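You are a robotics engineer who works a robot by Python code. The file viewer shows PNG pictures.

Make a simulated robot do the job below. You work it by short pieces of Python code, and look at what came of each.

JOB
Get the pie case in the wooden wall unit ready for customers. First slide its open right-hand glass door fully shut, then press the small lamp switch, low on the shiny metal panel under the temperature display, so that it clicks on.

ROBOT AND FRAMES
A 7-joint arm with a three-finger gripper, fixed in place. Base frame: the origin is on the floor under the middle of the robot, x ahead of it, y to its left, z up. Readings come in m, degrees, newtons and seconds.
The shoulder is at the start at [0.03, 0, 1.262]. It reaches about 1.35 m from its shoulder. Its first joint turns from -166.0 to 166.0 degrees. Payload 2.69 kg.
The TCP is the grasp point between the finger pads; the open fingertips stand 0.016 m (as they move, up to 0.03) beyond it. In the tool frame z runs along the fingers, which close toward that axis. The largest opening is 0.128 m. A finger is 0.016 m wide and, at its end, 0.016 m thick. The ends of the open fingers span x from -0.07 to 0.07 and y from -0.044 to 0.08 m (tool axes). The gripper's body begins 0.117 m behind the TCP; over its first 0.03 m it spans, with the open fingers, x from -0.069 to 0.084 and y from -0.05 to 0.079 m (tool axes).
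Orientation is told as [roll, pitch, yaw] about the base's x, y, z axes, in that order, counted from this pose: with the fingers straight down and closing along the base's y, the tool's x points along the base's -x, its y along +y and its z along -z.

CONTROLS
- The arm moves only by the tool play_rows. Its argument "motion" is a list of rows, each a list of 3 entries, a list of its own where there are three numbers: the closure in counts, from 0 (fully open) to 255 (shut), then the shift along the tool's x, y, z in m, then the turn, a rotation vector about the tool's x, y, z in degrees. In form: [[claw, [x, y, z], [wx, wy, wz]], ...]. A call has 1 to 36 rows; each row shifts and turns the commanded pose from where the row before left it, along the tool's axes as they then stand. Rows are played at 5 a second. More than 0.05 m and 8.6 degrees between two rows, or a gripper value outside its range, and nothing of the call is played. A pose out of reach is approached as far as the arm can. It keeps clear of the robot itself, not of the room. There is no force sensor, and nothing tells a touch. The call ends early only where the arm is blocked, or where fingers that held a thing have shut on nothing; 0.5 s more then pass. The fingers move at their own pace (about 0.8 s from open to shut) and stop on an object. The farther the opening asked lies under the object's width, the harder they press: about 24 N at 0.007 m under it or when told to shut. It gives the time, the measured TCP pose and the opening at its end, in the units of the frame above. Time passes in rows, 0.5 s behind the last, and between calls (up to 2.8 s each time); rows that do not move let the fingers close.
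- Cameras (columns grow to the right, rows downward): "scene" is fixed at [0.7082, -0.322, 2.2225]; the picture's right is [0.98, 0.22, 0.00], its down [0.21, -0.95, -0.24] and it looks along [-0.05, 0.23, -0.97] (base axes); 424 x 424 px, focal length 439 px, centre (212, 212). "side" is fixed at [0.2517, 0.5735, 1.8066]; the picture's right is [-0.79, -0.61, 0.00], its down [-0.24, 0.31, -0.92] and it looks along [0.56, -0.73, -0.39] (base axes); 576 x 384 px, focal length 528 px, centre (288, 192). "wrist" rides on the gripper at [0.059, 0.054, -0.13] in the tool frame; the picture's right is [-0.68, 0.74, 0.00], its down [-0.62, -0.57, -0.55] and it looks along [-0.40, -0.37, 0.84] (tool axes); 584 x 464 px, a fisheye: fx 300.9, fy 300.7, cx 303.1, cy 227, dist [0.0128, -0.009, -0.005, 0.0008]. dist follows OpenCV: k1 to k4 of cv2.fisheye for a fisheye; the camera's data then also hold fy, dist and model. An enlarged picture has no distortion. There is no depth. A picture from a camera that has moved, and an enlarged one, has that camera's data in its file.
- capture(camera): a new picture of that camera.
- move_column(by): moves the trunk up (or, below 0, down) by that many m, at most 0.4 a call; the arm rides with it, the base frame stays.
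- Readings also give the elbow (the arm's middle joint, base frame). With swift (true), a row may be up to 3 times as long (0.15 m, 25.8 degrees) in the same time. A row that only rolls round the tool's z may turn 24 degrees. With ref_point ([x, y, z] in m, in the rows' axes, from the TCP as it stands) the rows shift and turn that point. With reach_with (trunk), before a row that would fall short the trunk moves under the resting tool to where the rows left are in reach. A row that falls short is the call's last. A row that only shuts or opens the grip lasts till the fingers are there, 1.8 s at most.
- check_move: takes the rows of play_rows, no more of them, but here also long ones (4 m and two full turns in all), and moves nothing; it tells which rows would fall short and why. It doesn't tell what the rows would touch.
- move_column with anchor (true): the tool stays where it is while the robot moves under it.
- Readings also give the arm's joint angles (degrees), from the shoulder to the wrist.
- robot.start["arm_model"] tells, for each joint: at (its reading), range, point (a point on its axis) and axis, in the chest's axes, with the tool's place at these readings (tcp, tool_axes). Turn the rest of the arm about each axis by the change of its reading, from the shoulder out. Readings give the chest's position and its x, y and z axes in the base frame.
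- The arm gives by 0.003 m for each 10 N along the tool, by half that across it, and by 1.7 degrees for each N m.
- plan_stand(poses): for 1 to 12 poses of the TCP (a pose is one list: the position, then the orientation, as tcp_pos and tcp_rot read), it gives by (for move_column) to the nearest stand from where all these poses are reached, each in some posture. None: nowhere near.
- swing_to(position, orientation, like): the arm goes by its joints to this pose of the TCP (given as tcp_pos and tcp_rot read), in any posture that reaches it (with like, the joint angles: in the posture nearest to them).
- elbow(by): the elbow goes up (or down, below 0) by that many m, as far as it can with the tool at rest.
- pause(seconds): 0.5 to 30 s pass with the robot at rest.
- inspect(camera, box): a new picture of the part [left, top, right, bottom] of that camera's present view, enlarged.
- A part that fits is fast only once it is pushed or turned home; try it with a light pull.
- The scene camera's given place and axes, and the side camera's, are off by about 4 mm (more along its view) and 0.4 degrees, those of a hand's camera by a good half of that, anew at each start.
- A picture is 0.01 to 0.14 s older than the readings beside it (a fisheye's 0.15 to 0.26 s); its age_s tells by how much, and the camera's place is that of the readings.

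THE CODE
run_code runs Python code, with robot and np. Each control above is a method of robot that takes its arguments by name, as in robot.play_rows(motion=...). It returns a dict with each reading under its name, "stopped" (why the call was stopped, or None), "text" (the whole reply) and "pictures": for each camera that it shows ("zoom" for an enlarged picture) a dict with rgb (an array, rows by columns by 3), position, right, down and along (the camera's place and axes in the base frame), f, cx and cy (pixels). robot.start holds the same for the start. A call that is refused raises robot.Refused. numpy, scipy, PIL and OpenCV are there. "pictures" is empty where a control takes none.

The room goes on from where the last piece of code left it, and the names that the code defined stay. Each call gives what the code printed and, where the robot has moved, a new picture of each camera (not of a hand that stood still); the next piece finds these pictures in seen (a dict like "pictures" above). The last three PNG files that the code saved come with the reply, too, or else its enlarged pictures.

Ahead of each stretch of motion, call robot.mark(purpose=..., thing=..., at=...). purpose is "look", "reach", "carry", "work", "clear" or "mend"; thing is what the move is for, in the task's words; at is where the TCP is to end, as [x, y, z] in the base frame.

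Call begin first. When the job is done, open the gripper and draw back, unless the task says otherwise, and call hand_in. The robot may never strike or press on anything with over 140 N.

Request:
begin()

```text
The code runs in /workdir/runs/start0.
t: 0.0
tcp_pos: [0.6261, 0.137, 1.555]
tcp_rot: [0.0, 0.0, 0.0]
opening: 0.128
joint angles: [-12.9, -0.1, 12.3, 78.5, 0.0, 89.3, 12.9]
elbow: [0.1275, 0.0243, 1.7981]
trunk travel left (down, up): [-0.209, 0.141]
chest position: [0.0004, -0.0005, 1.2618]
chest axes: [[1.0, -0.0002, -0.0001], [0.0002, 1.0, 0.0], [0.0001, 0.0, 1.0]]
at 0 s; pictures: scene, wrist, side
```

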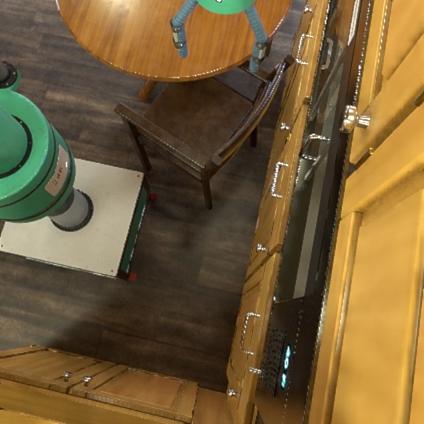

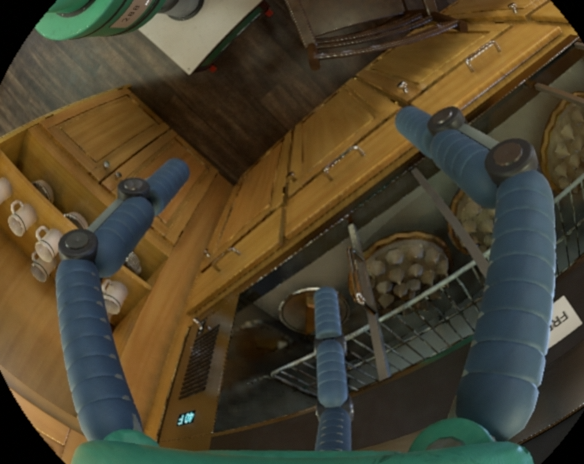

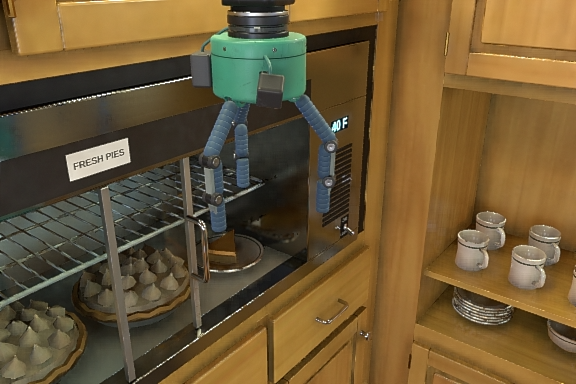

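```python
import json
from PIL import Image
s=robot.start
print({k:v for k,v in s.items() if k not in('pictures','text')})
for k,p in s['pictures'].items():
    print(k,{a:b for a,b in p.items() if a!='rgb'})
z1=robot.inspect(camera='side',box=[140,140,290,350])
z2=robot.inspect(camera='side',box=[290,160,390,270])
z3=robot.inspect(camera='scene',box=[260,80,380,200])
for z in (z1,z2,z3):
    for k,p in z['pictures'].items():
        print(k,p['rgb'].shape,{a:b for a,b in p.items() if a!='rgb'})
```

```text
{'stopped': None, 't': 0.0, 'tcp_pos': [0.6261, 0.137, 1.555], 'tcp_rot': [0.0, 0.0, 0.0], 'opening': 0.128, 'joint angles': [-12.9, -0.1, 12.3, 78.5, 0.0, 89.3, 12.9], 'elbow': [0.1275, 0.0243, 1.7981], 'trunk travel left (down, up)': [-0.209, 0.141], 'chest position': [0.0004, -0.0005, 1.2618], 'chest axes': [[1.0, -0.0002, -0.0001], [0.0002, 1.0, 0.0], [0.0001, 0.0, 1.0]], 'arm_model': {'at': [-12.93, -0.09, 12.25, 78.54, 0.0, 89.31, 12.95], 'range': [[-164.0, 164.0], [-84.0, 118.0], [-26.0, 95.0], [2.0, 147.0], [-164.0, 164.0], [-115.0, 115.0], [-172.0, 172.0]], 'point': [[0.0299, 0.0, -0.1777], [0.0299, 0.0, 0.0003], [0.0295, -0.0002, 0.2759], [0.1289, 0.0227, 0.5358], [0.2881, 0.0592, 0.5788], [0.6253, 0.1367, 0.5746], [0.6253, 0.1367, 0.5046]], 'axis': [[0.0001, 0.0, -1.0], [-0.2238, 0.9746, 0.0], [-0.2238, 0.9746, 0.0], [-0.2238, 0.9746, 0.0], [0.9746, 0.2238, -0.0121], [-0.2238, 0.9746, 0.0], [0.0, 0.0, -1.0]], 'slides': [False, False, False, False, False, False, False], 'tcp': [0.6253, 0.1367, 0.2946], 'tool_axes': [[-1.0, 0.0002, 0.0], [0.0002, 1.0, 0.0], [0.0, 0.0, -1.0]]}}
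scene {'position': array([ 0.7082, -0.322 ,  2.2225]), 'right': array([0.9759, 0.2183, 0.    ]), 'down': array([ 0.212 , -0.9476, -0.2389]), 'along': array([-0.0522,  0.2332, -0.971 ]), 'f': 438.6, 'cx': 212.0, 'cy': 212.0, 'age_s': 0.111}
wrist {'position': array([0.5677, 0.1906, 1.6851]), 'right': array([ 6.773e-01,  7.357e-01, -2.000e-04]), 'down': array([ 0.6153, -0.5663,  0.5484]), 'along': array([ 0.4033, -0.3716, -0.8362]), 'f': 300.9, 'cx': 303.1, 'cy': 227.0, 'fy': 300.7, 'dist': array([ 0.0128, -0.009 , -0.005 ,  0.0008]), 'model': 'fisheye', 'age_s': 0.151}
side {'position': array([0.2517, 0.5735, 1.8066]), 'right': array([-0.7903, -0.6127,  0.    ]), 'down': array([-0.2416,  0.3117, -0.9189]), 'along': array([ 0.5631, -0.7262, -0.3944]), 'f': 527.5, 'cx': 288.0, 'cy': 192.0, 'age_s': 0.112}
zoom (384, 576, 3) {'position': array([0.2517, 0.5735, 1.8066]), 'right': array([-0.7903, -0.6127,  0.    ]), 'down': array([-0.2416,  0.3117, -0.9189]), 'along': array([ 0.5631, -0.7262, -0.3944]), 'f': 964.6, 'cx': 421.5, 'cy': 95.1, 'age_s': 0.112}
zoom (384, 576, 3) {'position': array([0.2517, 0.5735, 1.8066]), 'right': array([-0.7903, -0.6127,  0.    ]), 'down': array([-0.2416,  0.3117, -0.9189]), 'along': array([ 0.5631, -0.7262, -0.3944]), 'f': 1841.5, 'cx': 106.5, 'cy': 111.7, 'age_s': 0.112}
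zoom (424, 424, 3) {'position': array([ 0.7082, -0.322 ,  2.2225]), 'right': array([0.9759, 0.2183, 0.    ]), 'down': array([ 0.212 , -0.9476, -0.2389]), 'along': array([-0.0522,  0.2332, -0.971 ]), 'f': 1549.6, 'cx': -169.6, 'cy': 466.4, 'age_s': 0.111}
at 0 s; pictures: 002_zoom.png, 003_zoom.png, 004_zoom.png
```

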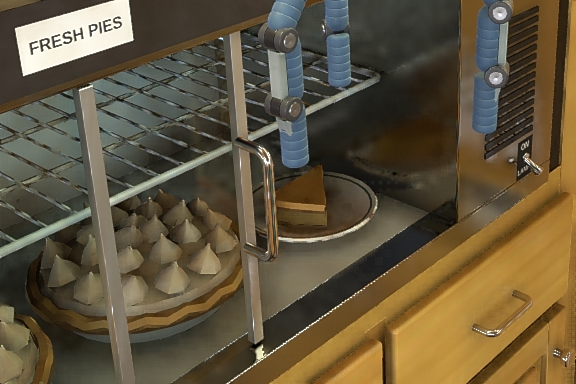

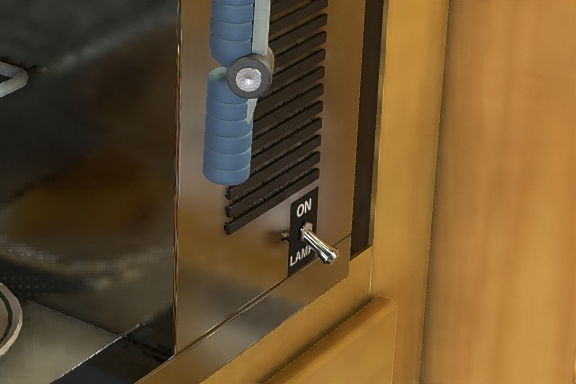

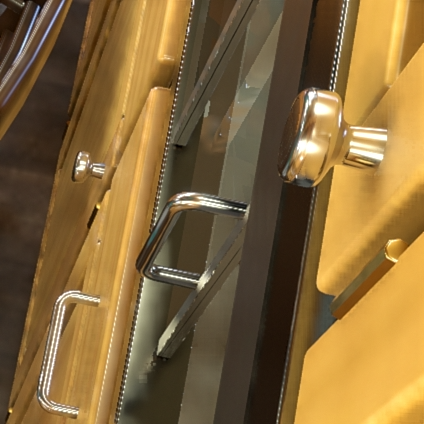

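```python
Z={}
def zoom(name,cam,box):
    r=robot.inspect(camera=cam,box=box)
    p=r['pictures']['zoom']; Z[name]=p
    print(name,p['rgb'].shape,{a:b for a,b in p.items() if a!='rgb'})
    return p
Z['a']=z1['pictures']['zoom'];Z['b']=z2['pictures']['zoom'];Z['c']=z3['pictures']['zoom']
zoom('sh','side',[160,205,250,295]);
zoom('ss','side',[320,205,372,245]);
zoom('cs','scene',[235,335,305,405]);
```

```text
sh (384, 576, 3) {'position': array([0.2517, 0.5735, 1.8066]), 'right': array([-0.7903, -0.6127,  0.    ]), 'down': array([-0.2416,  0.3117, -0.9189]), 'along': array([ 0.5631, -0.7262, -0.3944]), 'f': 2250.7, 'cx': 642.1, 'cy': -55.5, 'age_s': 0.112}
ss (384, 576, 3) {'position': array([0.2517, 0.5735, 1.8066]), 'right': array([-0.7903, -0.6127,  0.    ]), 'down': array([-0.2416,  0.3117, -0.9189]), 'along': array([ 0.5631, -0.7262, -0.3944]), 'f': 5064.2, 'cx': -268.8, 'cy': -124.8, 'age_s': 0.112}
cs (424, 424, 3) {'position': array([ 0.7082, -0.322 ,  2.2225]), 'right': array([0.9759, 0.2183, 0.    ]), 'down': array([ 0.212 , -0.9476, -0.2389]), 'along': array([-0.0522,  0.2332, -0.971 ]), 'f': 2656.5, 'cx': -139.3, 'cy': -745.0, 'age_s': 0.111}
at 0 s; pictures: 005_zoom.png, 006_zoom.png, 007_zoom.png
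```

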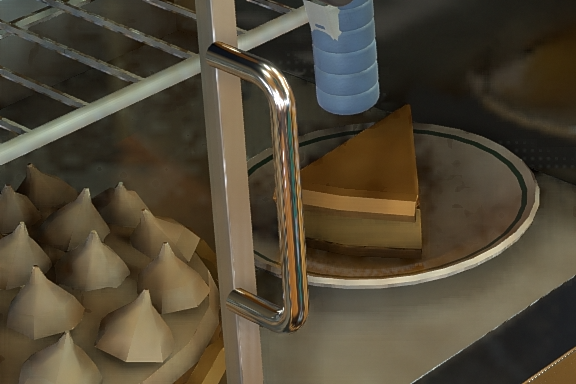

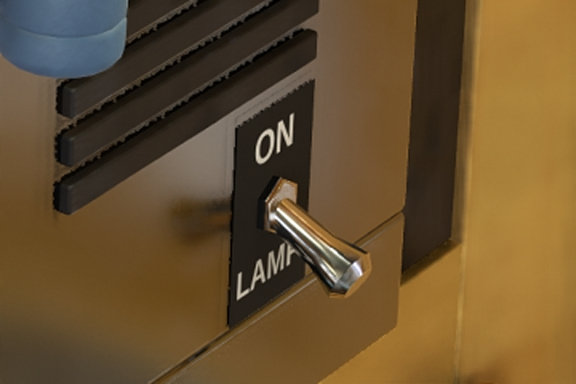

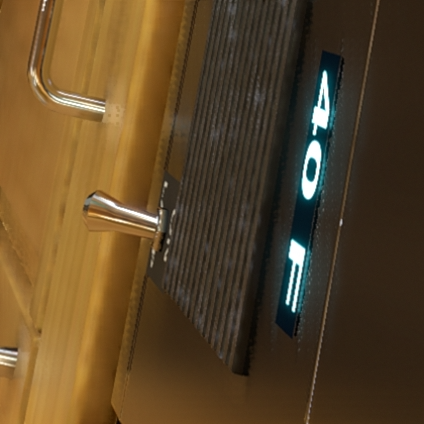

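```python
zoom('wh','wrist',[310,215,420,390]);
zoom('ws','wrist',[170,295,235,355]);
zoom('wd','wrist',[150,230,400,460]);
```

```text
wh (584, 584, 3) {'position': array([0.5677, 0.1906, 1.6851]), 'right': array([ 6.773e-01,  7.357e-01, -2.000e-04]), 'down': array([ 0.6153, -0.5663,  0.5484]), 'along': array([ 0.4033, -0.3716, -0.8362]), 'f': 860.5, 'cx': 85.8, 'cy': 35.9, 'age_s': 0.151}
ws (584, 584, 3) {'position': array([0.5677, 0.1906, 1.6851]), 'right': array([ 6.773e-01,  7.357e-01, -2.000e-04]), 'down': array([ 0.6153, -0.5663,  0.5484]), 'along': array([ 0.4033, -0.3716, -0.8362]), 'f': 2149.9, 'cx': 1087.1, 'cy': -482.4, 'age_s': 0.151}
wd (584, 584, 3) {'position': array([0.5677, 0.1906, 1.6851]), 'right': array([ 6.773e-01,  7.357e-01, -2.000e-04]), 'down': array([ 0.6153, -0.5663,  0.5484]), 'along': array([ 0.4033, -0.3716, -0.8362]), 'f': 505.9, 'cx': 368.6, 'cy': 8.5, 'age_s': 0.151}
at 0 s; pictures: 008_zoom.png, 009_zoom.png, 010_zoom.png
```

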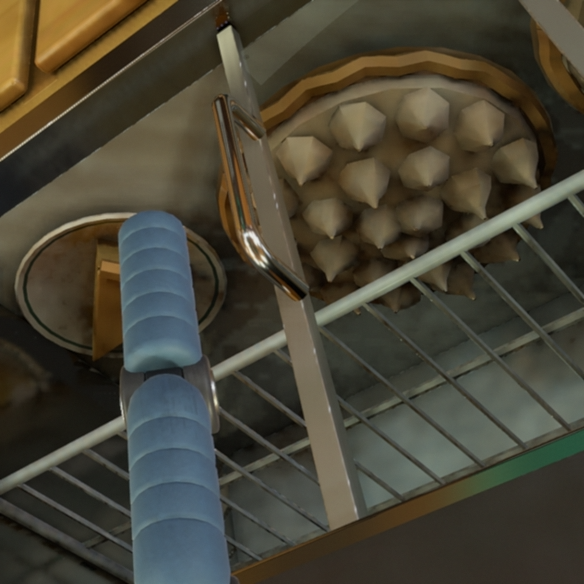

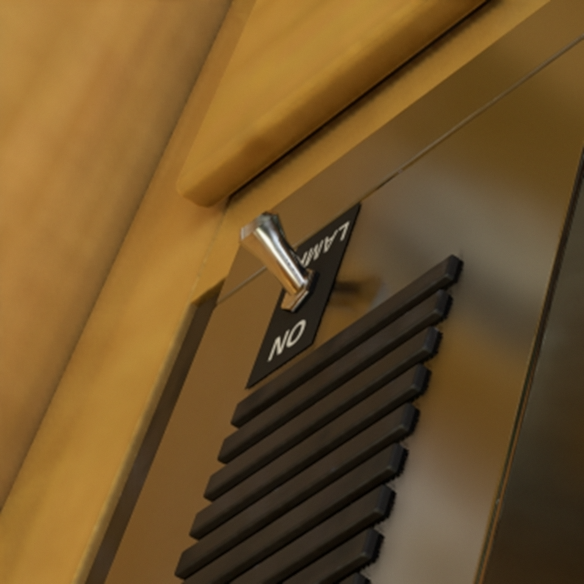

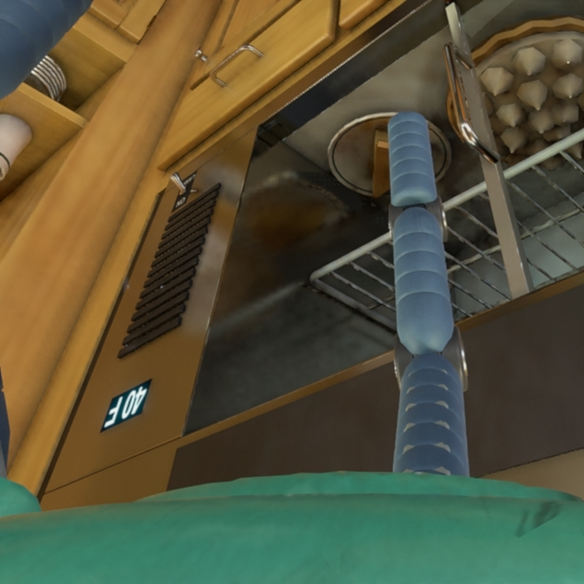

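```python
import cv2
def ray(p,u,v):
    if p.get('model')=='fisheye':
        K=np.array([[p['f'],0,p['cx']],[0,p['fy'],p['cy']],[0,0,1]])
        x,y=cv2.fisheye.undistortPoints(np.array([[[u,v]]],float),K,np.array(p['dist']))[0,0]
    else:
        x,y=(u-p['cx'])/p['f'],(v-p['cy'])/p['f']
    d=np.array(p['right'])*x+np.array(p['down'])*y+np.array(p['along'])
    return np.array(p['position']),d/np.linalg.norm(d)
def proj(p,X):
    d=np.array(X)-p['position']; c=np.array([d@p['right'],d@p['down'],d@p['along']])
    if p.get('model')=='fisheye':
        K=np.array([[p['f'],0,p['cx']],[0,p['fy'],p['cy']],[0,0,1]])
        return cv2.fisheye.projectPoints(c.reshape(1,1,3),np.zeros(3),np.zeros(3),K,np.array(p['dist']))[0][0,0]
    return np.array([p['cx']+p['f']*c[0]/c[2],p['cy']+p['f']*c[1]/c[2]])
def tri(*obs):
    A=np.zeros((3,3));b=np.zeros(3);R=[]
    for n,u,v in obs:
        o,d=ray(Z[n] if isinstance(n,str) else n,u,v);M=np.eye(3)-np.outer(d,d);A+=M;b+=M@o;R.append((o,M))
    X=np.linalg.solve(A,b)
    return X.round(4),[round(float(np.linalg.norm(M@(X-o))),4) for o,M in R]
np.set_printoptions(precision=4,suppress=True)
print('h top root',tri(('sh',213,55),('c',247,211),('wh',303,293)))
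print('h bot root',tri(('sh',233,301),('c',200,282),('wh',262,133)))
print('h top corner',tri(('sh',276,83),('c',178,203),('wh',253,252)))
print('h bot corner',tri(('sh',292,322),('c',146,270),('wh',222,101)))
print('stile bottom',tri(('a',257,344),('c',163,355),('wh',227,30)))
print('sw tip',tri(('ss',351,272),('cs',92,212),('ws',258,230)))
print('sw root',tri(('ss',281,207),('cs',160,228),('ws',299,289)))
print('plate top-left(+y)',tri(('ss',236,125),('ws',313,345)))
print('plate top-right',tri(('ss',315,79),('ws',247,390)))
print('plate bot-left',tri(('ss',228,328),('ws',361,202),('cs',166,175)))
print('panel bot-left',tri(('b',174,355),('wd',258,126)))
```

```text
h top root (array([0.8574, 0.0584, 1.4282]), [0.0024, 0.0014, 0.0033])
h bot root (array([0.8574, 0.0587, 1.318 ]), [0.0023, 0.0012, 0.003])
h top corner (array([0.8217, 0.0572, 1.4267]), [0.0038, 0.0017, 0.0034])
h bot corner (array([0.8232, 0.0579, 1.3211]), [0.0029, 0.0012, 0.0036])
stile bottom (array([0.8617, 0.0508, 1.2002]), [0.0026, 0.0013, 0.0027])
sw tip (array([ 0.8132, -0.4059,  1.2204]), [0.0025, 0.0016, 0.0014])
sw root (array([ 0.8348, -0.4056,  1.2319]), [0.0019, 0.0001, 0.002])
plate top-left(+y) (array([ 0.8358, -0.3839,  1.2629]), [0.0019, 0.0019])
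plate top-right (array([ 0.8362, -0.4208,  1.2613]), [0.0017, 0.0017])
plate bot-left (array([ 0.8378, -0.3892,  1.2037]), [0.0026, 0.002, 0.0007])
panel bot-left (array([ 0.8424, -0.2629,  1.1986]), [0.0025, 0.0025])
at 0 s; pictures: none, as the robot has not moved
```

```python
zoom('s1','side',[0,40,300,384]);
zoom('s2','side',[230,20,420,300]);
zoom('c1','scene',[200,0,424,424]);
```

```text
s1 (384, 576, 3) {'position': array([0.2517, 0.5735, 1.8066]), 'right': array([-0.7903, -0.6127,  0.    ]), 'down': array([-0.2416,  0.3117, -0.9189]), 'along': array([ 0.5631, -0.7262, -0.3944]), 'f': 588.9, 'cx': 321.5, 'cy': 169.7, 'age_s': 0.112}
s2 (384, 576, 3) {'position': array([0.2517, 0.5735, 1.8066]), 'right': array([-0.7903, -0.6127,  0.    ]), 'down': array([-0.2416,  0.3117, -0.9189]), 'along': array([ 0.5631, -0.7262, -0.3944]), 'f': 723.5, 'cx': 237.3, 'cy': 235.9, 'age_s': 0.112}
c1 (424, 424, 3) {'position': array([ 0.7082, -0.322 ,  2.2225]), 'right': array([0.9759, 0.2183, 0.    ]), 'down': array([ 0.212 , -0.9476, -0.2389]), 'along': array([-0.0522,  0.2332, -0.971 ]), 'f': 438.6, 'cx': 212.0, 'cy': 212.0, 'age_s': 0.111}
at 0 s; pictures: 011_zoom.png, 012_zoom.png, 013_zoom.png
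```

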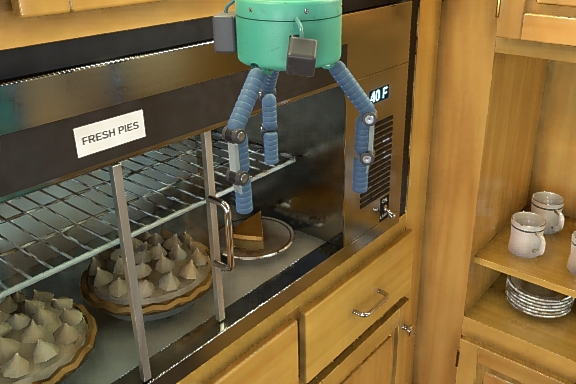

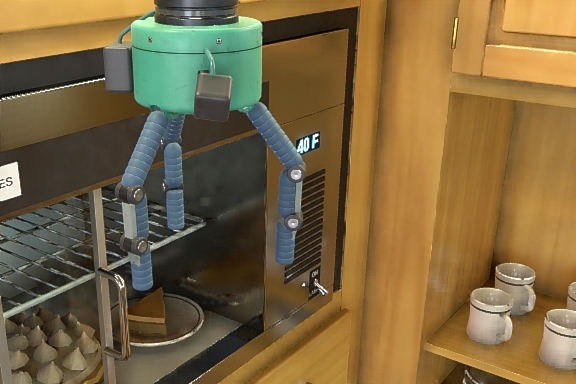

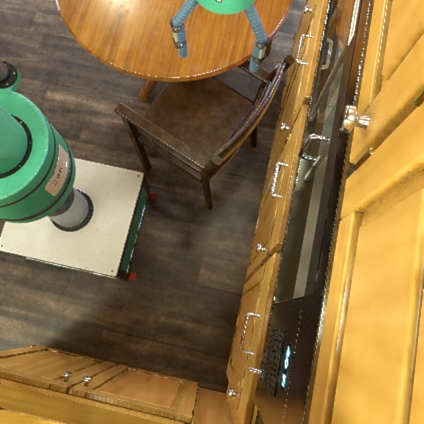

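```python
zoom('w1','wrist',[340,40,584,400]);
zoom('c2','scene',[240,210,350,320]);
zoom('c3','scene',[270,0,400,130]);
```

```text
w1 (584, 584, 3) {'position': array([0.5677, 0.1906, 1.6851]), 'right': array([ 0.6773,  0.7357, -0.0002]), 'down': array([ 0.6153, -0.5663,  0.5484]), 'along': array([ 0.4033, -0.3716, -0.8362]), 'f': 183.6, 'cx': 190.0, 'cy': 393.6, 'age_s': 0.151}
c2 (424, 424, 3) {'position': array([ 0.7082, -0.322 ,  2.2225]), 'right': array([0.9759, 0.2183, 0.    ]), 'down': array([ 0.212 , -0.9476, -0.2389]), 'along': array([-0.0522,  0.2332, -0.971 ]), 'f': 1690.5, 'cx': -107.9, 'cy': 7.7, 'age_s': 0.111}
c3 (424, 424, 3) {'position': array([ 0.7082, -0.322 ,  2.2225]), 'right': array([0.9759, 0.2183, 0.    ]), 'down': array([ 0.212 , -0.9476, -0.2389]), 'along': array([-0.0522,  0.2332, -0.971 ]), 'f': 1430.4, 'cx': -189.2, 'cy': 691.4, 'age_s': 0.111}
at 0 s; pictures: 014_zoom.png, 015_zoom.png, 016_zoom.png
```

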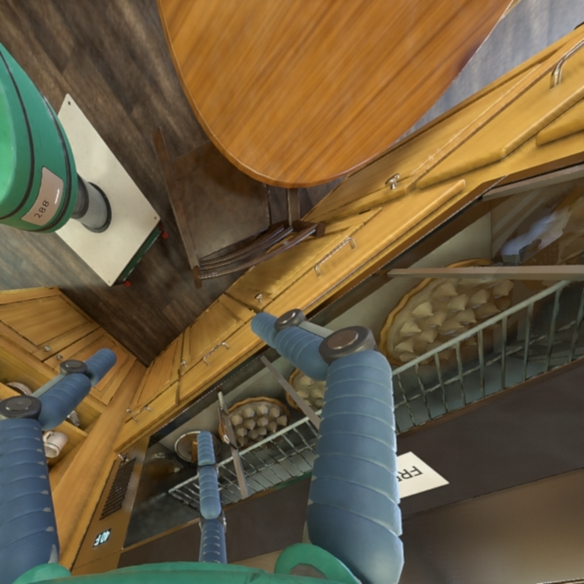

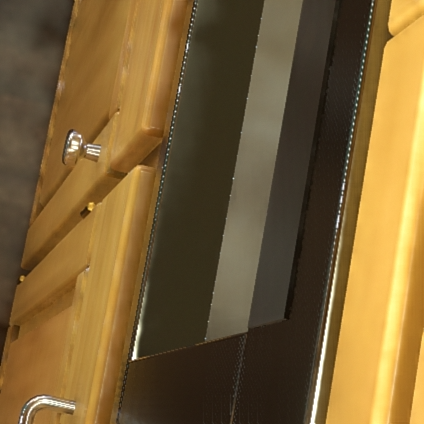

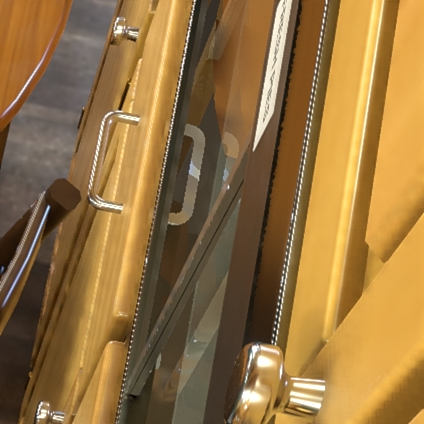

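```python
def onplane(n,u,v,P,N):
    o,d=ray(Z[n] if isinstance(n,str) else n,u,v);N=np.array(N,float)
    return o+d*((np.array(P)-o)@N)/(d@N)
print('jamb bot',tri(('b',174,355),('wd',258,126),('c2',133,360)))
print('jamb top',tri(('s2',265,133),('wd',183,435),('c2',287,319)))
pts=[onplane(n,u,v,[0,0,1.2],[0,0,1]) for n,u,v in [('c2',133,359),('c2',193,0),('c',117,420),('c',192,0),('c3',192,0),('c3',118,420)]]
for p in pts: print(p)
pts=np.array(pts);print(np.degrees(np.arctan(np.polyfit(pts[:,1],pts[:,0],1)[0])))
print('side')
pts=[onplane(n,u,v,[0,0,1.2],[0,0,1]) for n,u,v in [('a',457,222),('a',246,383),('b',174,355)]]
for p in pts: print(p)
print('stile2',tri(('s1',148,379),('c',178,146),('c3',133,395)))
print('stile top',tri(('a',232,35),('wh',347,523)))
print('upper knob',[onplane('c',300,135,[0,0,z],[0,0,1]) for z in (1.8,1.85,1.9,1.95)])
print('drawer handle',tri(('a',488,333),('wd',252,48)), tri(('a',528,302),('wd',213,75),('cs',38,92)))
print('corner of side cabinet', tri(('b',372,297),('ws',226,200)))
```

```text
jamb bot (array([ 0.8383, -0.256 ,  1.2046]), [0.0024, 0.0031, 0.0008])
jamb top (array([ 0.8442, -0.2528,  1.535 ]), [0.0036, 0.0083, 0.0105])
[ 0.8394 -0.2545  1.2   ]
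[ 0.8353 -0.0306  1.2   ]
[ 0.8376 -0.0017  1.2   ]
[0.8353 0.3255 1.2   ]
[0.8342 0.5737 1.2   ]
[0.8376 0.186  1.2   ]
-0.30133560490933764
side
[ 0.8429 -0.2597  1.2   ]
[0.8276 0.1002 1.2   ]
[ 0.8423 -0.2585  1.2   ]
stile2 (array([0.8453, 0.2083, 1.2021]), [0.0016, 0.0013, 0.0002])
stile top (array([0.8752, 0.0408, 1.5181]), [0.0017, 0.0017])
upper knob [array([ 0.7992, -0.0914,  1.8   ]), array([ 0.7885, -0.1187,  1.85  ]), array([ 0.7777, -0.146 ,  1.9   ]), array([ 0.7669, -0.1733,  1.95  ])]
drawer handle (array([ 0.8117, -0.291 ,  1.0312]), [0.0011, 0.0011]) (array([ 0.8019, -0.3783,  1.0356]), [0.0045, 0.002, 0.0035])
corner of side cabinet (array([ 0.8431, -0.5188,  1.1287]), [0.0012, 0.0012])
at 0 s; pictures: none, as the robot has not moved
```

```python
from scipy.spatial.transform import Rotation as Rot, Slerp
R0=np.diag([-1.,1,-1])
def Rof(rpy): return Rot.from_euler('xyz',rpy,degrees=True).as_matrix()@R0
def rpyof(R): return Rot.from_matrix(R@R0.T).as_euler('xyz',degrees=True)
def Rz(a): return Rot.from_euler('z',a,degrees=True).as_matrix()
def Ry(a): return Rot.from_euler('y',a,degrees=True).as_matrix()
def Rx(a): return Rot.from_euler('x',a,degrees=True).as_matrix()
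cmd=[np.array(s['tcp_pos']),Rof(s['tcp_rot'])]
def rows_for(path,start=None):
    p,R=start or cmd;rows=[]
    for c,q,Q in path:
        rows.append([int(c),[float(x) for x in R.T@(q-p)],[float(x) for x in Rot.from_matrix(R.T@Q).as_rotvec(degrees=True)]])
        p,R=q,Q
    return rows
def play(path):
    r=robot.play_rows(motion=rows_for(path))
    cmd[0],cmd[1]=path[-1][1].copy(),path[-1][2].copy()
    print(r['text']);return r
def ss(t): t=np.clip(t,0,1);return t*t*(3-2*t)
def bez(P,t):
    P=[np.array(p,float) for p in P]
    while len(P)>1: P=[a*(1-t)+b*t for a,b in zip(P[:-1],P[1:])]
    return P[0]
N=22;goal=np.array([0.81,0.112,1.374]);path=[]
az0=np.degrees(np.arctan2(cmd[0][1],cmd[0][0]-0.03))
for i in range(1,N+1):
    t=i/N
    p=bez([cmd[0],[0.66,0.13,1.44],[0.70,0.112,1.374],goal],ss(t))
    u=ss(t/0.85)
    az=np.degrees(np.arctan2(p[1],p[0]-0.03))*(1-ss((t-0.6)/0.4))
    R=Rz(az)@Ry(-85*u)@Rz(-az0*(1-u))@R0
    path.append((round(255*np.clip((t-0.1)/0.45,0,1)),p,R))
rows=rows_for(path)
print(max(np.linalg.norm(r[1]) for r in rows),max(np.linalg.norm(r[2]) for r in rows))
print(robot.check_move(motion=rows)['text'])
for c,p,R in path: print(c,p,p-0.28*R[:,2],rpyof(R))
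sc=s['pictures']['scene'];sd=s['pictures']['side'];wr=s['pictures']['wrist']
print('side unit floor line',onplane(sc,200,388,[0,0,0],[0,0,1]),onplane(sc,35,345,[0,0,0],[0,0,1]))
print('shelf corner',tri((sd,424,273),(wr,151,288)))
```

```text
0.01801026933754956 6.858595376782979
every row is in reach
0 [0.6267 0.1369 1.5529] [0.6234 0.1361 1.8329] [ 0.1562 -0.6856  0.0817]
0 [0.6285 0.1365 1.547 ] [0.6156 0.1336 1.8267] [ 0.5882 -2.6443  0.3031]
21 [0.6313 0.1359 1.5379] [0.6034 0.1296 1.8164] [ 1.2278 -5.7314  0.6187]
46 [0.6351 0.1349 1.5261] [0.5877 0.1244 1.8018] [ 2.0003 -9.8036  0.9788]
72 [0.6399 0.1337 1.5122] [0.5692 0.1182 1.7827] [  2.8343 -14.7163   1.3388]
98 [0.6457 0.1322 1.497 ] [0.5492 0.1115 1.7591] [  3.6681 -20.3219   1.6641]
124 [0.6524 0.1305 1.4811] [0.5287 0.1046 1.731 ] [  4.4516 -26.4696   1.9334]
149 [0.6601 0.1285 1.4651] [0.5092 0.0977 1.6989] [  5.1469 -33.0054   2.1377]
175 [0.6688 0.1263 1.4495] [0.4918 0.0913 1.6636] [  5.7257 -39.7725   2.2805]
201 [0.6786 0.1241 1.4348] [0.4777 0.0857 1.626 ] [  6.1666 -46.6121   2.3758]
227 [0.6895 0.1219 1.4214] [0.4678 0.0809 1.5874] [  6.4515 -53.3639   2.4488]
252 [0.7015 0.1197 1.4096] [0.4626 0.0771 1.5492] [  6.5602 -59.8669   2.5367]
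255 [0.7144 0.1178 1.3996] [0.4621 0.0744 1.5129] [  6.4634 -65.9599   2.6939]
255 [0.7281 0.1161 1.3914] [0.4658 0.0735 1.4798] [  6.1103 -71.4817   2.781 ]
255 [0.7422 0.1147 1.3851] [0.4729 0.0761 1.4513] [  5.4107 -76.2715   2.5882]
255 [0.7564 0.1136 1.3805] [0.4824 0.0811 1.4282] [  4.2257 -80.1687   2.4747]
255 [0.7701 0.1129 1.3774] [0.4933 0.0876 1.4114] [  2.4609 -83.0138   2.7376]
255 [0.7828 0.1124 1.3755] [0.5046 0.0946 1.4016] [  0.5667 -84.6513   3.0992]
255 [0.7938 0.1121 1.3745] [0.5151 0.1012 1.3989] [  0.     -85.       2.2502]
255 [0.8024 0.112  1.3741] [0.5235 0.1067 1.3985] [  0.    -85.      1.085]
255 [0.808 0.112 1.374] [0.5291 0.1106 1.3984] [  0.     -85.       0.2933]
255 [0.81  0.112 1.374] [0.5311 0.112  1.3984] [  0. -85.   0.]
side unit floor line [ 0.7211 -0.6408  0.    ] [-0.1049 -0.625   0.    ]
shelf corner (array([ 0.7168, -0.6384,  1.0334]), [0.0027, 0.0027])
at 0 s; pictures: scene, wrist, side
```

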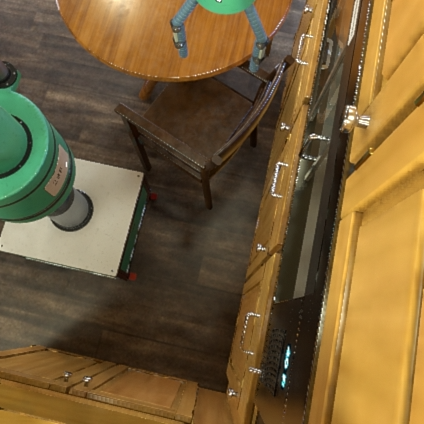

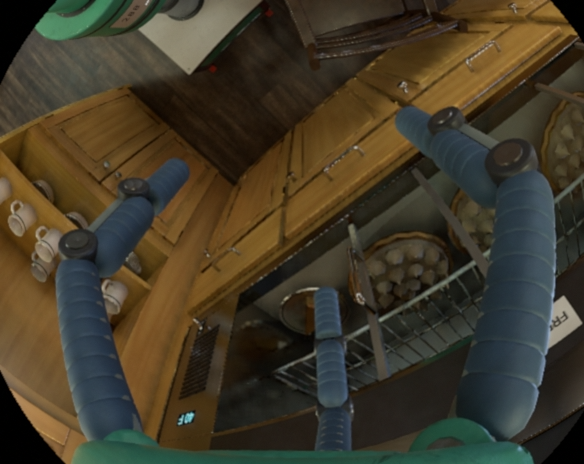

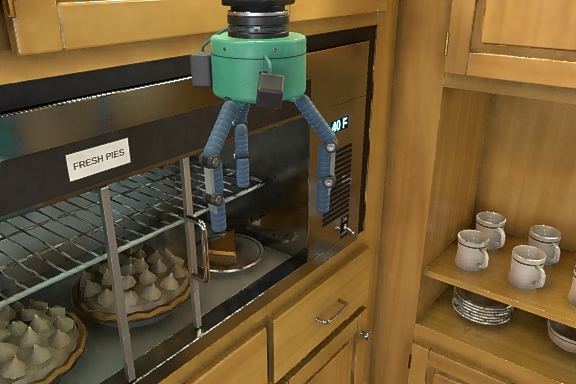

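```python
robot.mark(purpose='reach',thing='right-hand glass door handle',at=goal.tolist())
r=play(path)
```

```text
t: 4.7
tcp_pos: [0.8091, 0.1122, 1.3744]
tcp_rot: [1.2, -85.0, -1.3]
opening: 0.0024
joint angles: [-12.5, -12.9, 46.5, 102.7, 18.6, -42.7, -12.7]
elbow: [0.157, 0.0278, 1.733]
joints allow a turn about the tool's z of: [190.0, -160.0]
trunk travel left (down, up): [-0.209, 0.141]
chest position: [0.0005, -0.0003, 1.2618]
chest axes: [[1.0, -0.0002, -0.0001], [0.0002, 1.0, -0.0003], [0.0001, 0.0003, 1.0]]
at 5 s; pictures: scene, wrist, side
```

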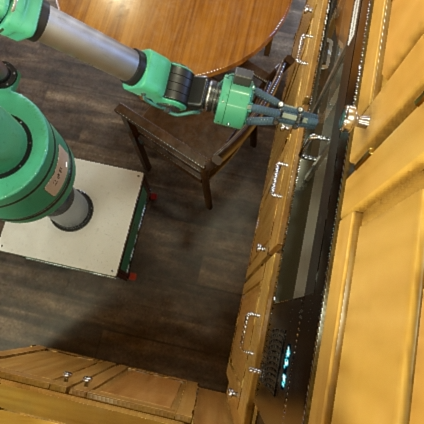

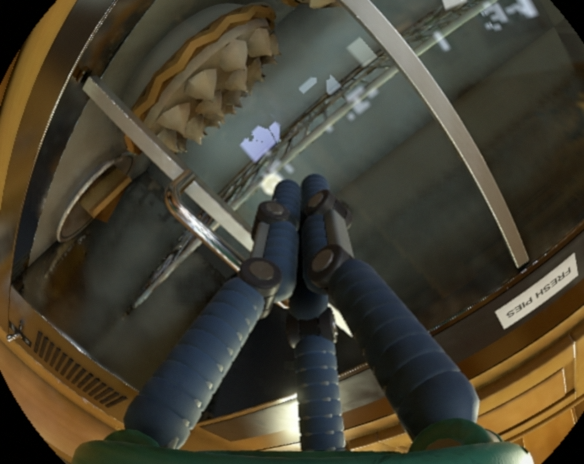

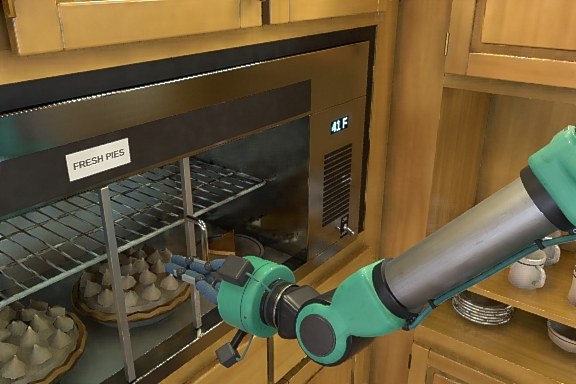

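```python
zoom('f1','scene',[265,95,340,170]);
zoom('f2','side',[150,235,230,295]);
zoom('f3','wrist',[0,270,150,420]);
print(proj(Z['f1'],r['tcp_pos']),proj(Z['f2'],r['tcp_pos']))
```

```text
f1 (424, 424, 3) {'position': array([ 0.7082, -0.322 ,  2.2225]), 'right': array([0.9759, 0.2183, 0.    ]), 'down': array([ 0.212 , -0.9476, -0.2389]), 'along': array([-0.0522,  0.2332, -0.971 ]), 'f': 2479.4, 'cx': -299.6, 'cy': 661.4, 'age_s': 0.095}
f2 (384, 576, 3) {'position': array([0.2517, 0.5735, 1.8066]), 'right': array([-0.7903, -0.6127,  0.    ]), 'down': array([-0.2416,  0.3117, -0.9189]), 'along': array([ 0.5631, -0.7262, -0.3944]), 'f': 3376.1, 'cx': 915.2, 'cy': -275.2, 'age_s': 0.096}
f3 (584, 584, 3) {'position': array([0.6755, 0.1653, 1.3267]), 'right': array([0.0603, 0.7363, 0.674 ]), 'down': array([-0.4945, -0.5646,  0.6609]), 'along': array([ 0.8671, -0.3732,  0.3301]), 'f': 293.9, 'cx': 630.0, 'cy': -46.4, 'age_s': 0.168}
[221.5068 155.9547] [264.6656 213.8854]
at 5 s; pictures: 021_zoom.png, 022_zoom.png, 023_zoom.png
```

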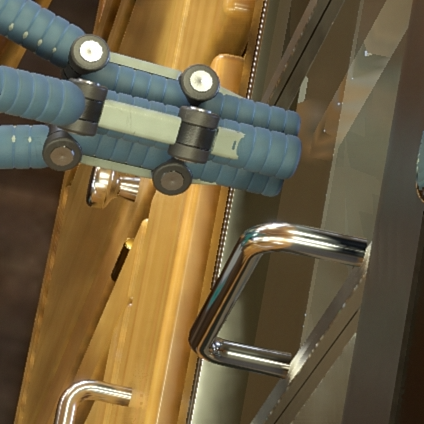

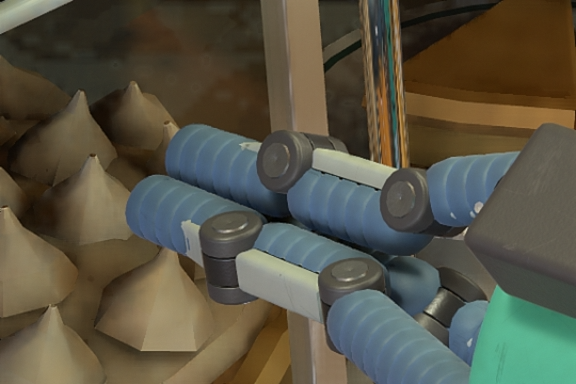

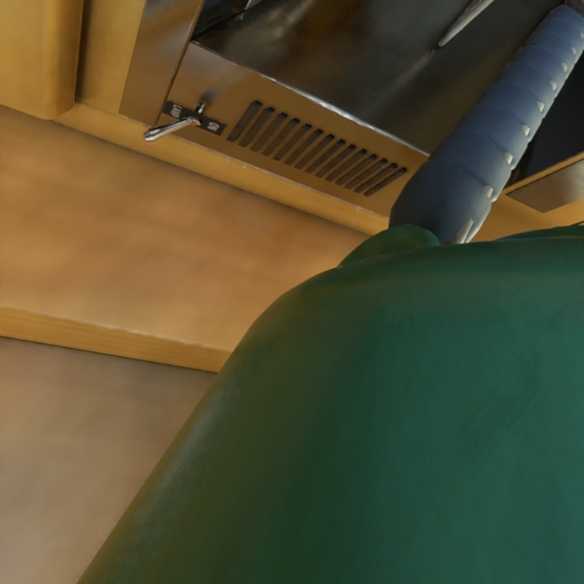

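```python
P=np.array(r['tcp_pos']);Rm=Rof(r['tcp_rot'])
for nm,o in [('top tip',(('f1',299,158),('f2',174,148))),('left tip',(('f1',299,128),('f2',134,199))),('left knuckle top',(('f1',200,82),('f2',231,222)))]:
    X,e=tri(*o);print(nm,X,e,Rm.T@(X-P))
zoom('f4','wrist',[140,140,280,290]);
zoom('f5','wrist',[0,280,45,350]);
zoom('f6','wrist',[255,160,355,250]);
for X in ([0.8574,0.0587,1.318],[0.8232,0.0579,1.3211]): print(proj(Z['f4'],X))
for X in ([0.8383,-0.256,1.2046],[0.8132,-0.4059,1.2204],[0.8348,-0.4056,1.2319]): print(proj(Z['f5'],X))
for a in (90,330): print(proj(Z['f6'],P+Rm@[0.011*np.cos(np.radians(a)),0.011*np.sin(np.radians(a)),0.022]))
```

```text
top tip [0.8369 0.1142 1.3832] [0.0013, 0.0013] [-0.0112  0.0021  0.0269]
left tip [0.8356 0.1292 1.3765] [0.0008, 0.0008] [-0.0044  0.0171  0.0262]
left knuckle top [0.7952 0.1334 1.3874] [0.0005, 0.0005] [-0.0117  0.0212 -0.015 ]
f4 (584, 584, 3) {'position': array([0.6755, 0.1653, 1.3267]), 'right': array([0.0603, 0.7363, 0.674 ]), 'down': array([-0.4945, -0.5646,  0.6609]), 'along': array([ 0.8671, -0.3732,  0.3301]), 'f': 1030.9, 'cx': 650.8, 'cy': 340.7, 'age_s': 0.168}
f5 (584, 584, 3) {'position': array([0.6755, 0.1653, 1.3267]), 'right': array([0.0603, 0.7363, 0.674 ]), 'down': array([-0.4945, -0.5646,  0.6609]), 'along': array([ 0.8671, -0.3732,  0.3301]), 'f': 948.6, 'cx': 1692.9, 'cy': -165.9, 'age_s': 0.168}
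f6 (584, 584, 3) {'position': array([0.6755, 0.1653, 1.3267]), 'right': array([0.0603, 0.7363, 0.674 ]), 'down': array([-0.4945, -0.5646,  0.6609]), 'along': array([ 0.8671, -0.3732,  0.3301]), 'f': 1713.2, 'cx': 280.7, 'cy': 421.6, 'age_s': 0.168}
[262.1149 152.6041]
[192.412  240.8937]
[286.3559 115.8835]
[149.8007 421.3214]
[285.42   370.5395]
[376.0726 185.3527]
[185.0461 223.607 ]
at 5 s; pictures: 024_zoom.png, 025_zoom.png, 026_zoom.png
```

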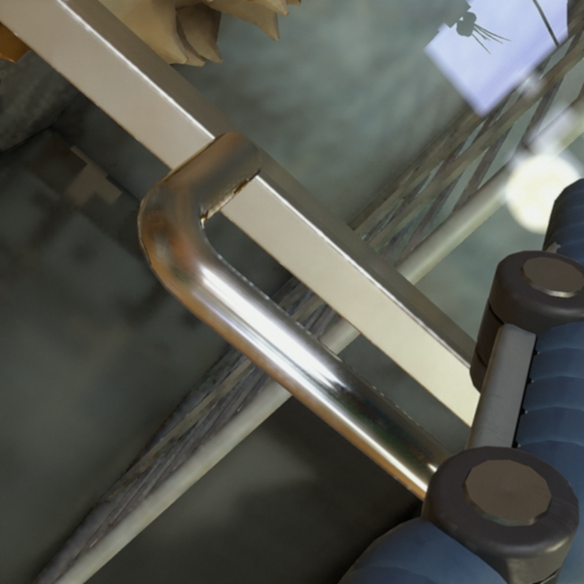

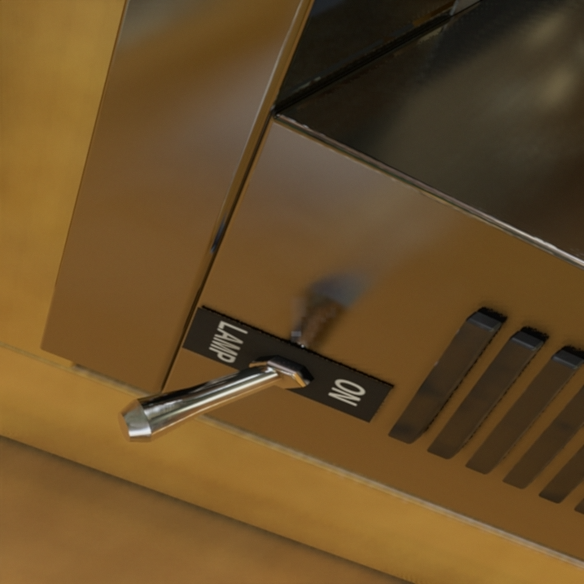

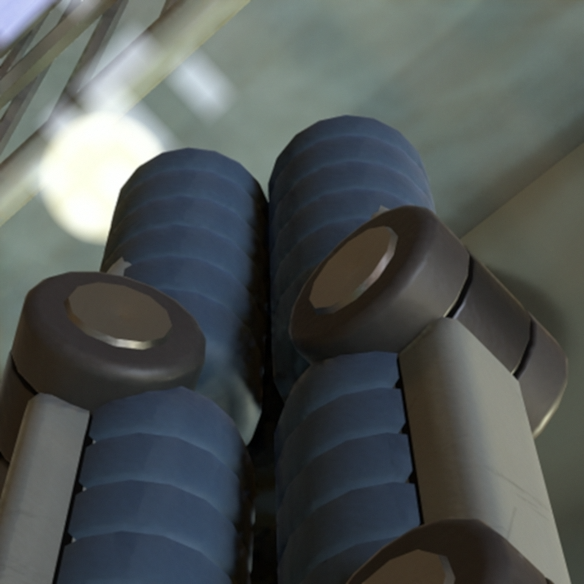

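```python
print('h bot root',tri(('sh',233,301),('c',200,282),('wh',262,133),('f4',240,155)))
print('jamb bot',tri(('b',174,355),('wd',258,126),('c2',133,360),('f5',274,115)))
print('sw tip',tri(('ss',351,272),('cs',92,212),('ws',258,230),('f5',135,422)))
print('sw root',tri(('ss',281,207),('cs',160,228),('ws',299,289),('f5',275,374)))
steps=np.array([5,9,10,10,11,14,18,22,24,24,24,24,24,24,22,19,16,12,8,5,2],float)
yend=-0.215
steps*= (cmd[0][1]-yend)/steps.sum()
p0=cmd[0].copy();path=[(255,p0-np.array([0,d,0]),cmd[1]) for d in np.cumsum(steps)]
c=robot.check_move(motion=rows_for(path))['text'];print(c)
if 'every row' in c:
    robot.mark(purpose='work',thing='right-hand glass door',at=path[-1][1].tolist())
    r=play(path)
    zoom('g1','scene',[255,250,335,330]);
    zoom('g2','side',[260,110,360,280]);
    zoom('g3','wrist',[50,50,280,290]);
```

```text
h bot root (array([0.8575, 0.0578, 1.3168]), [0.0026, 0.0024, 0.0025, 0.0027])
jamb bot (array([ 0.8383, -0.2563,  1.2037]), [0.0023, 0.0032, 0.0012, 0.0013])
sw tip (array([ 0.8131, -0.4064,  1.2193]), [0.0027, 0.0013, 0.0019, 0.0016])
sw root (array([ 0.8345, -0.4058,  1.2315]), [0.0021, 0.0005, 0.0019, 0.0014])
every row is in reach
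t: 9.4
tcp_pos: [0.8099, -0.2152, 1.3755]
tcp_rot: [1.4, -85.0, -1.5]
opening: 0.0024
joint angles: [23.3, -8.6, 44.3, 99.8, -33.6, -45.4, 23.0]
elbow: [0.1747, -0.0614, 1.7289]
joints allow a turn about the tool's z of: [150.0, -210.0]
trunk travel left (down, up): [-0.209, 0.141]
chest position: [0.0004, -0.0006, 1.2618]
chest axes: [[1.0, -0.0002, -0.0001], [0.0002, 1.0, 0.0], [0.0001, 0.0, 1.0]]
g1 (424, 424, 3) {'position': array([ 0.7082, -0.322 ,  2.2225]), 'right': array([0.9759, 0.2183, 0.    ]), 'down': array([ 0.212 , -0.9476, -0.2389]), 'along': array([-0.0522,  0.2332, -0.971 ]), 'f': 2324.4, 'cx': -227.9, 'cy': -201.4, 'age_s': 0.106}
g2 (384, 576, 3) {'position': array([0.2517, 0.5735, 1.8066]), 'right': array([-0.7903, -0.6127,  0.    ]), 'down': array([-0.2416,  0.3117, -0.9189]), 'along': array([ 0.5631, -0.7262, -0.3944]), 'f': 1191.6, 'cx': 238.3, 'cy': 185.2, 'age_s': 0.107}
g3 (584, 584, 3) {'position': array([ 0.6751, -0.162 ,  1.3287]), 'right': array([0.0575, 0.7345, 0.6762]), 'down': array([-0.4925, -0.5684,  0.6591]), 'along': array([ 0.8684, -0.3709,  0.329 ]), 'f': 456.1, 'cx': 619.3, 'cy': 444.0, 'age_s': 0.179}
at 9 s; pictures: scene, wrist, side, 029_zoom.png, 030_zoom.png, 031_zoom.png
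```

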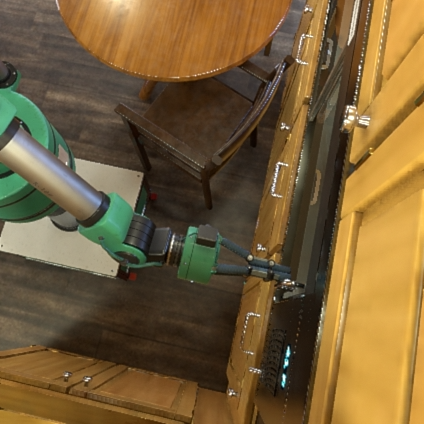

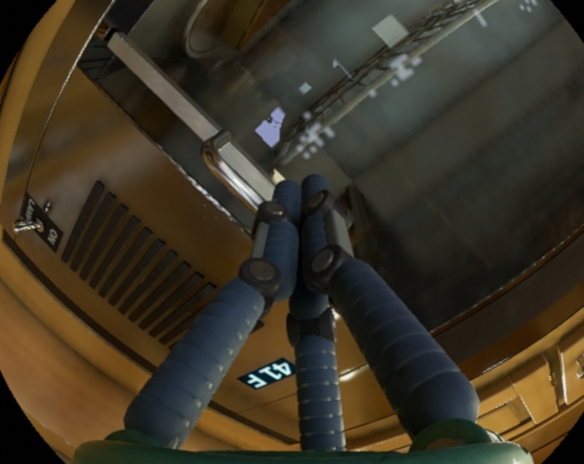

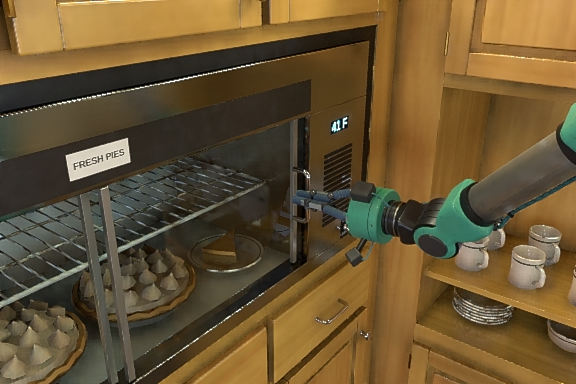

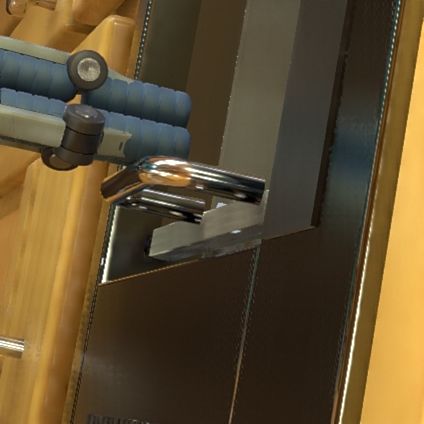

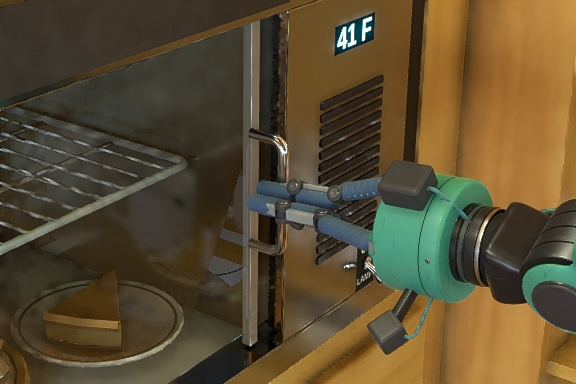

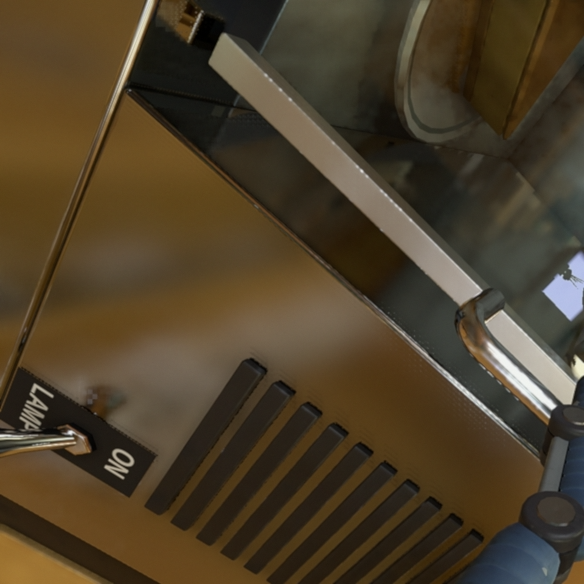

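```python
zoom('h1','scene',[268,280,303,315]);
zoom('h2','side',[275,240,325,280]);
zoom('h3','wrist',[65,10,145,90]);
```

```text
h1 (424, 424, 3) {'position': array([ 0.7082, -0.322 ,  2.2225]), 'right': array([0.9759, 0.2183, 0.    ]), 'down': array([ 0.212 , -0.9476, -0.2389]), 'along': array([-0.0522,  0.2332, -0.971 ]), 'f': 5313.0, 'cx': -678.4, 'cy': -823.8, 'age_s': 0.106}
h2 (384, 576, 3) {'position': array([0.2517, 0.5735, 1.8066]), 'right': array([-0.7903, -0.6127,  0.    ]), 'down': array([-0.2416,  0.3117, -0.9189]), 'along': array([ 0.5631, -0.7262, -0.3944]), 'f': 5064.2, 'cx': 172.8, 'cy': -460.8, 'age_s': 0.107}
h3 (584, 584, 3) {'position': array([ 0.6751, -0.162 ,  1.3287]), 'right': array([0.0575, 0.7345, 0.6762]), 'down': array([-0.4925, -0.5684,  0.6591]), 'along': array([ 0.8684, -0.3709,  0.329 ]), 'f': 791.7, 'cx': 1080.4, 'cy': 999.8, 'age_s': 0.179}
at 9 s; pictures: 033_zoom.png, 034_zoom.png, 035_zoom.png
```

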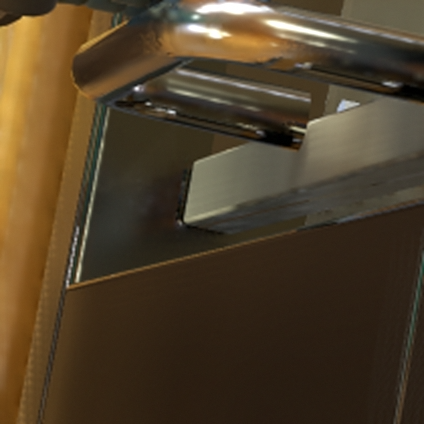

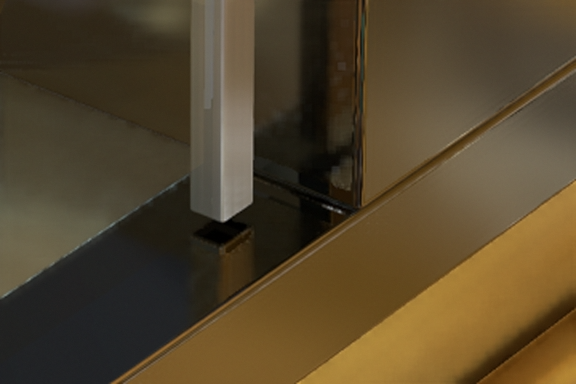

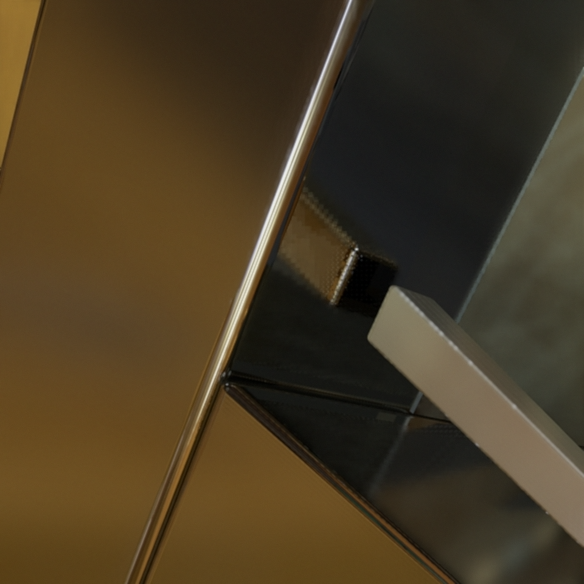

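```python
zoom('h4','side',[60,175,150,235]);
zoom('h5','wrist',[0,185,75,260]);
zoom('h6','scene',[295,65,355,135]);
```

```text
h4 (384, 576, 3) {'position': array([0.2517, 0.5735, 1.8066]), 'right': array([-0.7903, -0.6127,  0.    ]), 'down': array([-0.2416,  0.3117, -0.9189]), 'along': array([ 0.5631, -0.7262, -0.3944]), 'f': 3376.1, 'cx': 1459.2, 'cy': 108.8, 'age_s': 0.107}
h5 (584, 584, 3) {'position': array([ 0.6751, -0.162 ,  1.3287]), 'right': array([0.0575, 0.7345, 0.6762]), 'down': array([-0.4925, -0.5684,  0.6591]), 'along': array([ 0.8684, -0.3709,  0.329 ]), 'f': 880.3, 'cx': 1412.8, 'cy': 313.0, 'age_s': 0.179}
h6 (424, 424, 3) {'position': array([ 0.7082, -0.322 ,  2.2225]), 'right': array([0.9759, 0.2183, 0.    ]), 'down': array([ 0.212 , -0.9476, -0.2389]), 'along': array([-0.0522,  0.2332, -0.971 ]), 'f': 2656.5, 'cx': -472.5, 'cy': 890.4, 'age_s': 0.106}
at 9 s; pictures: 036_zoom.png, 037_zoom.png, 038_zoom.png
```

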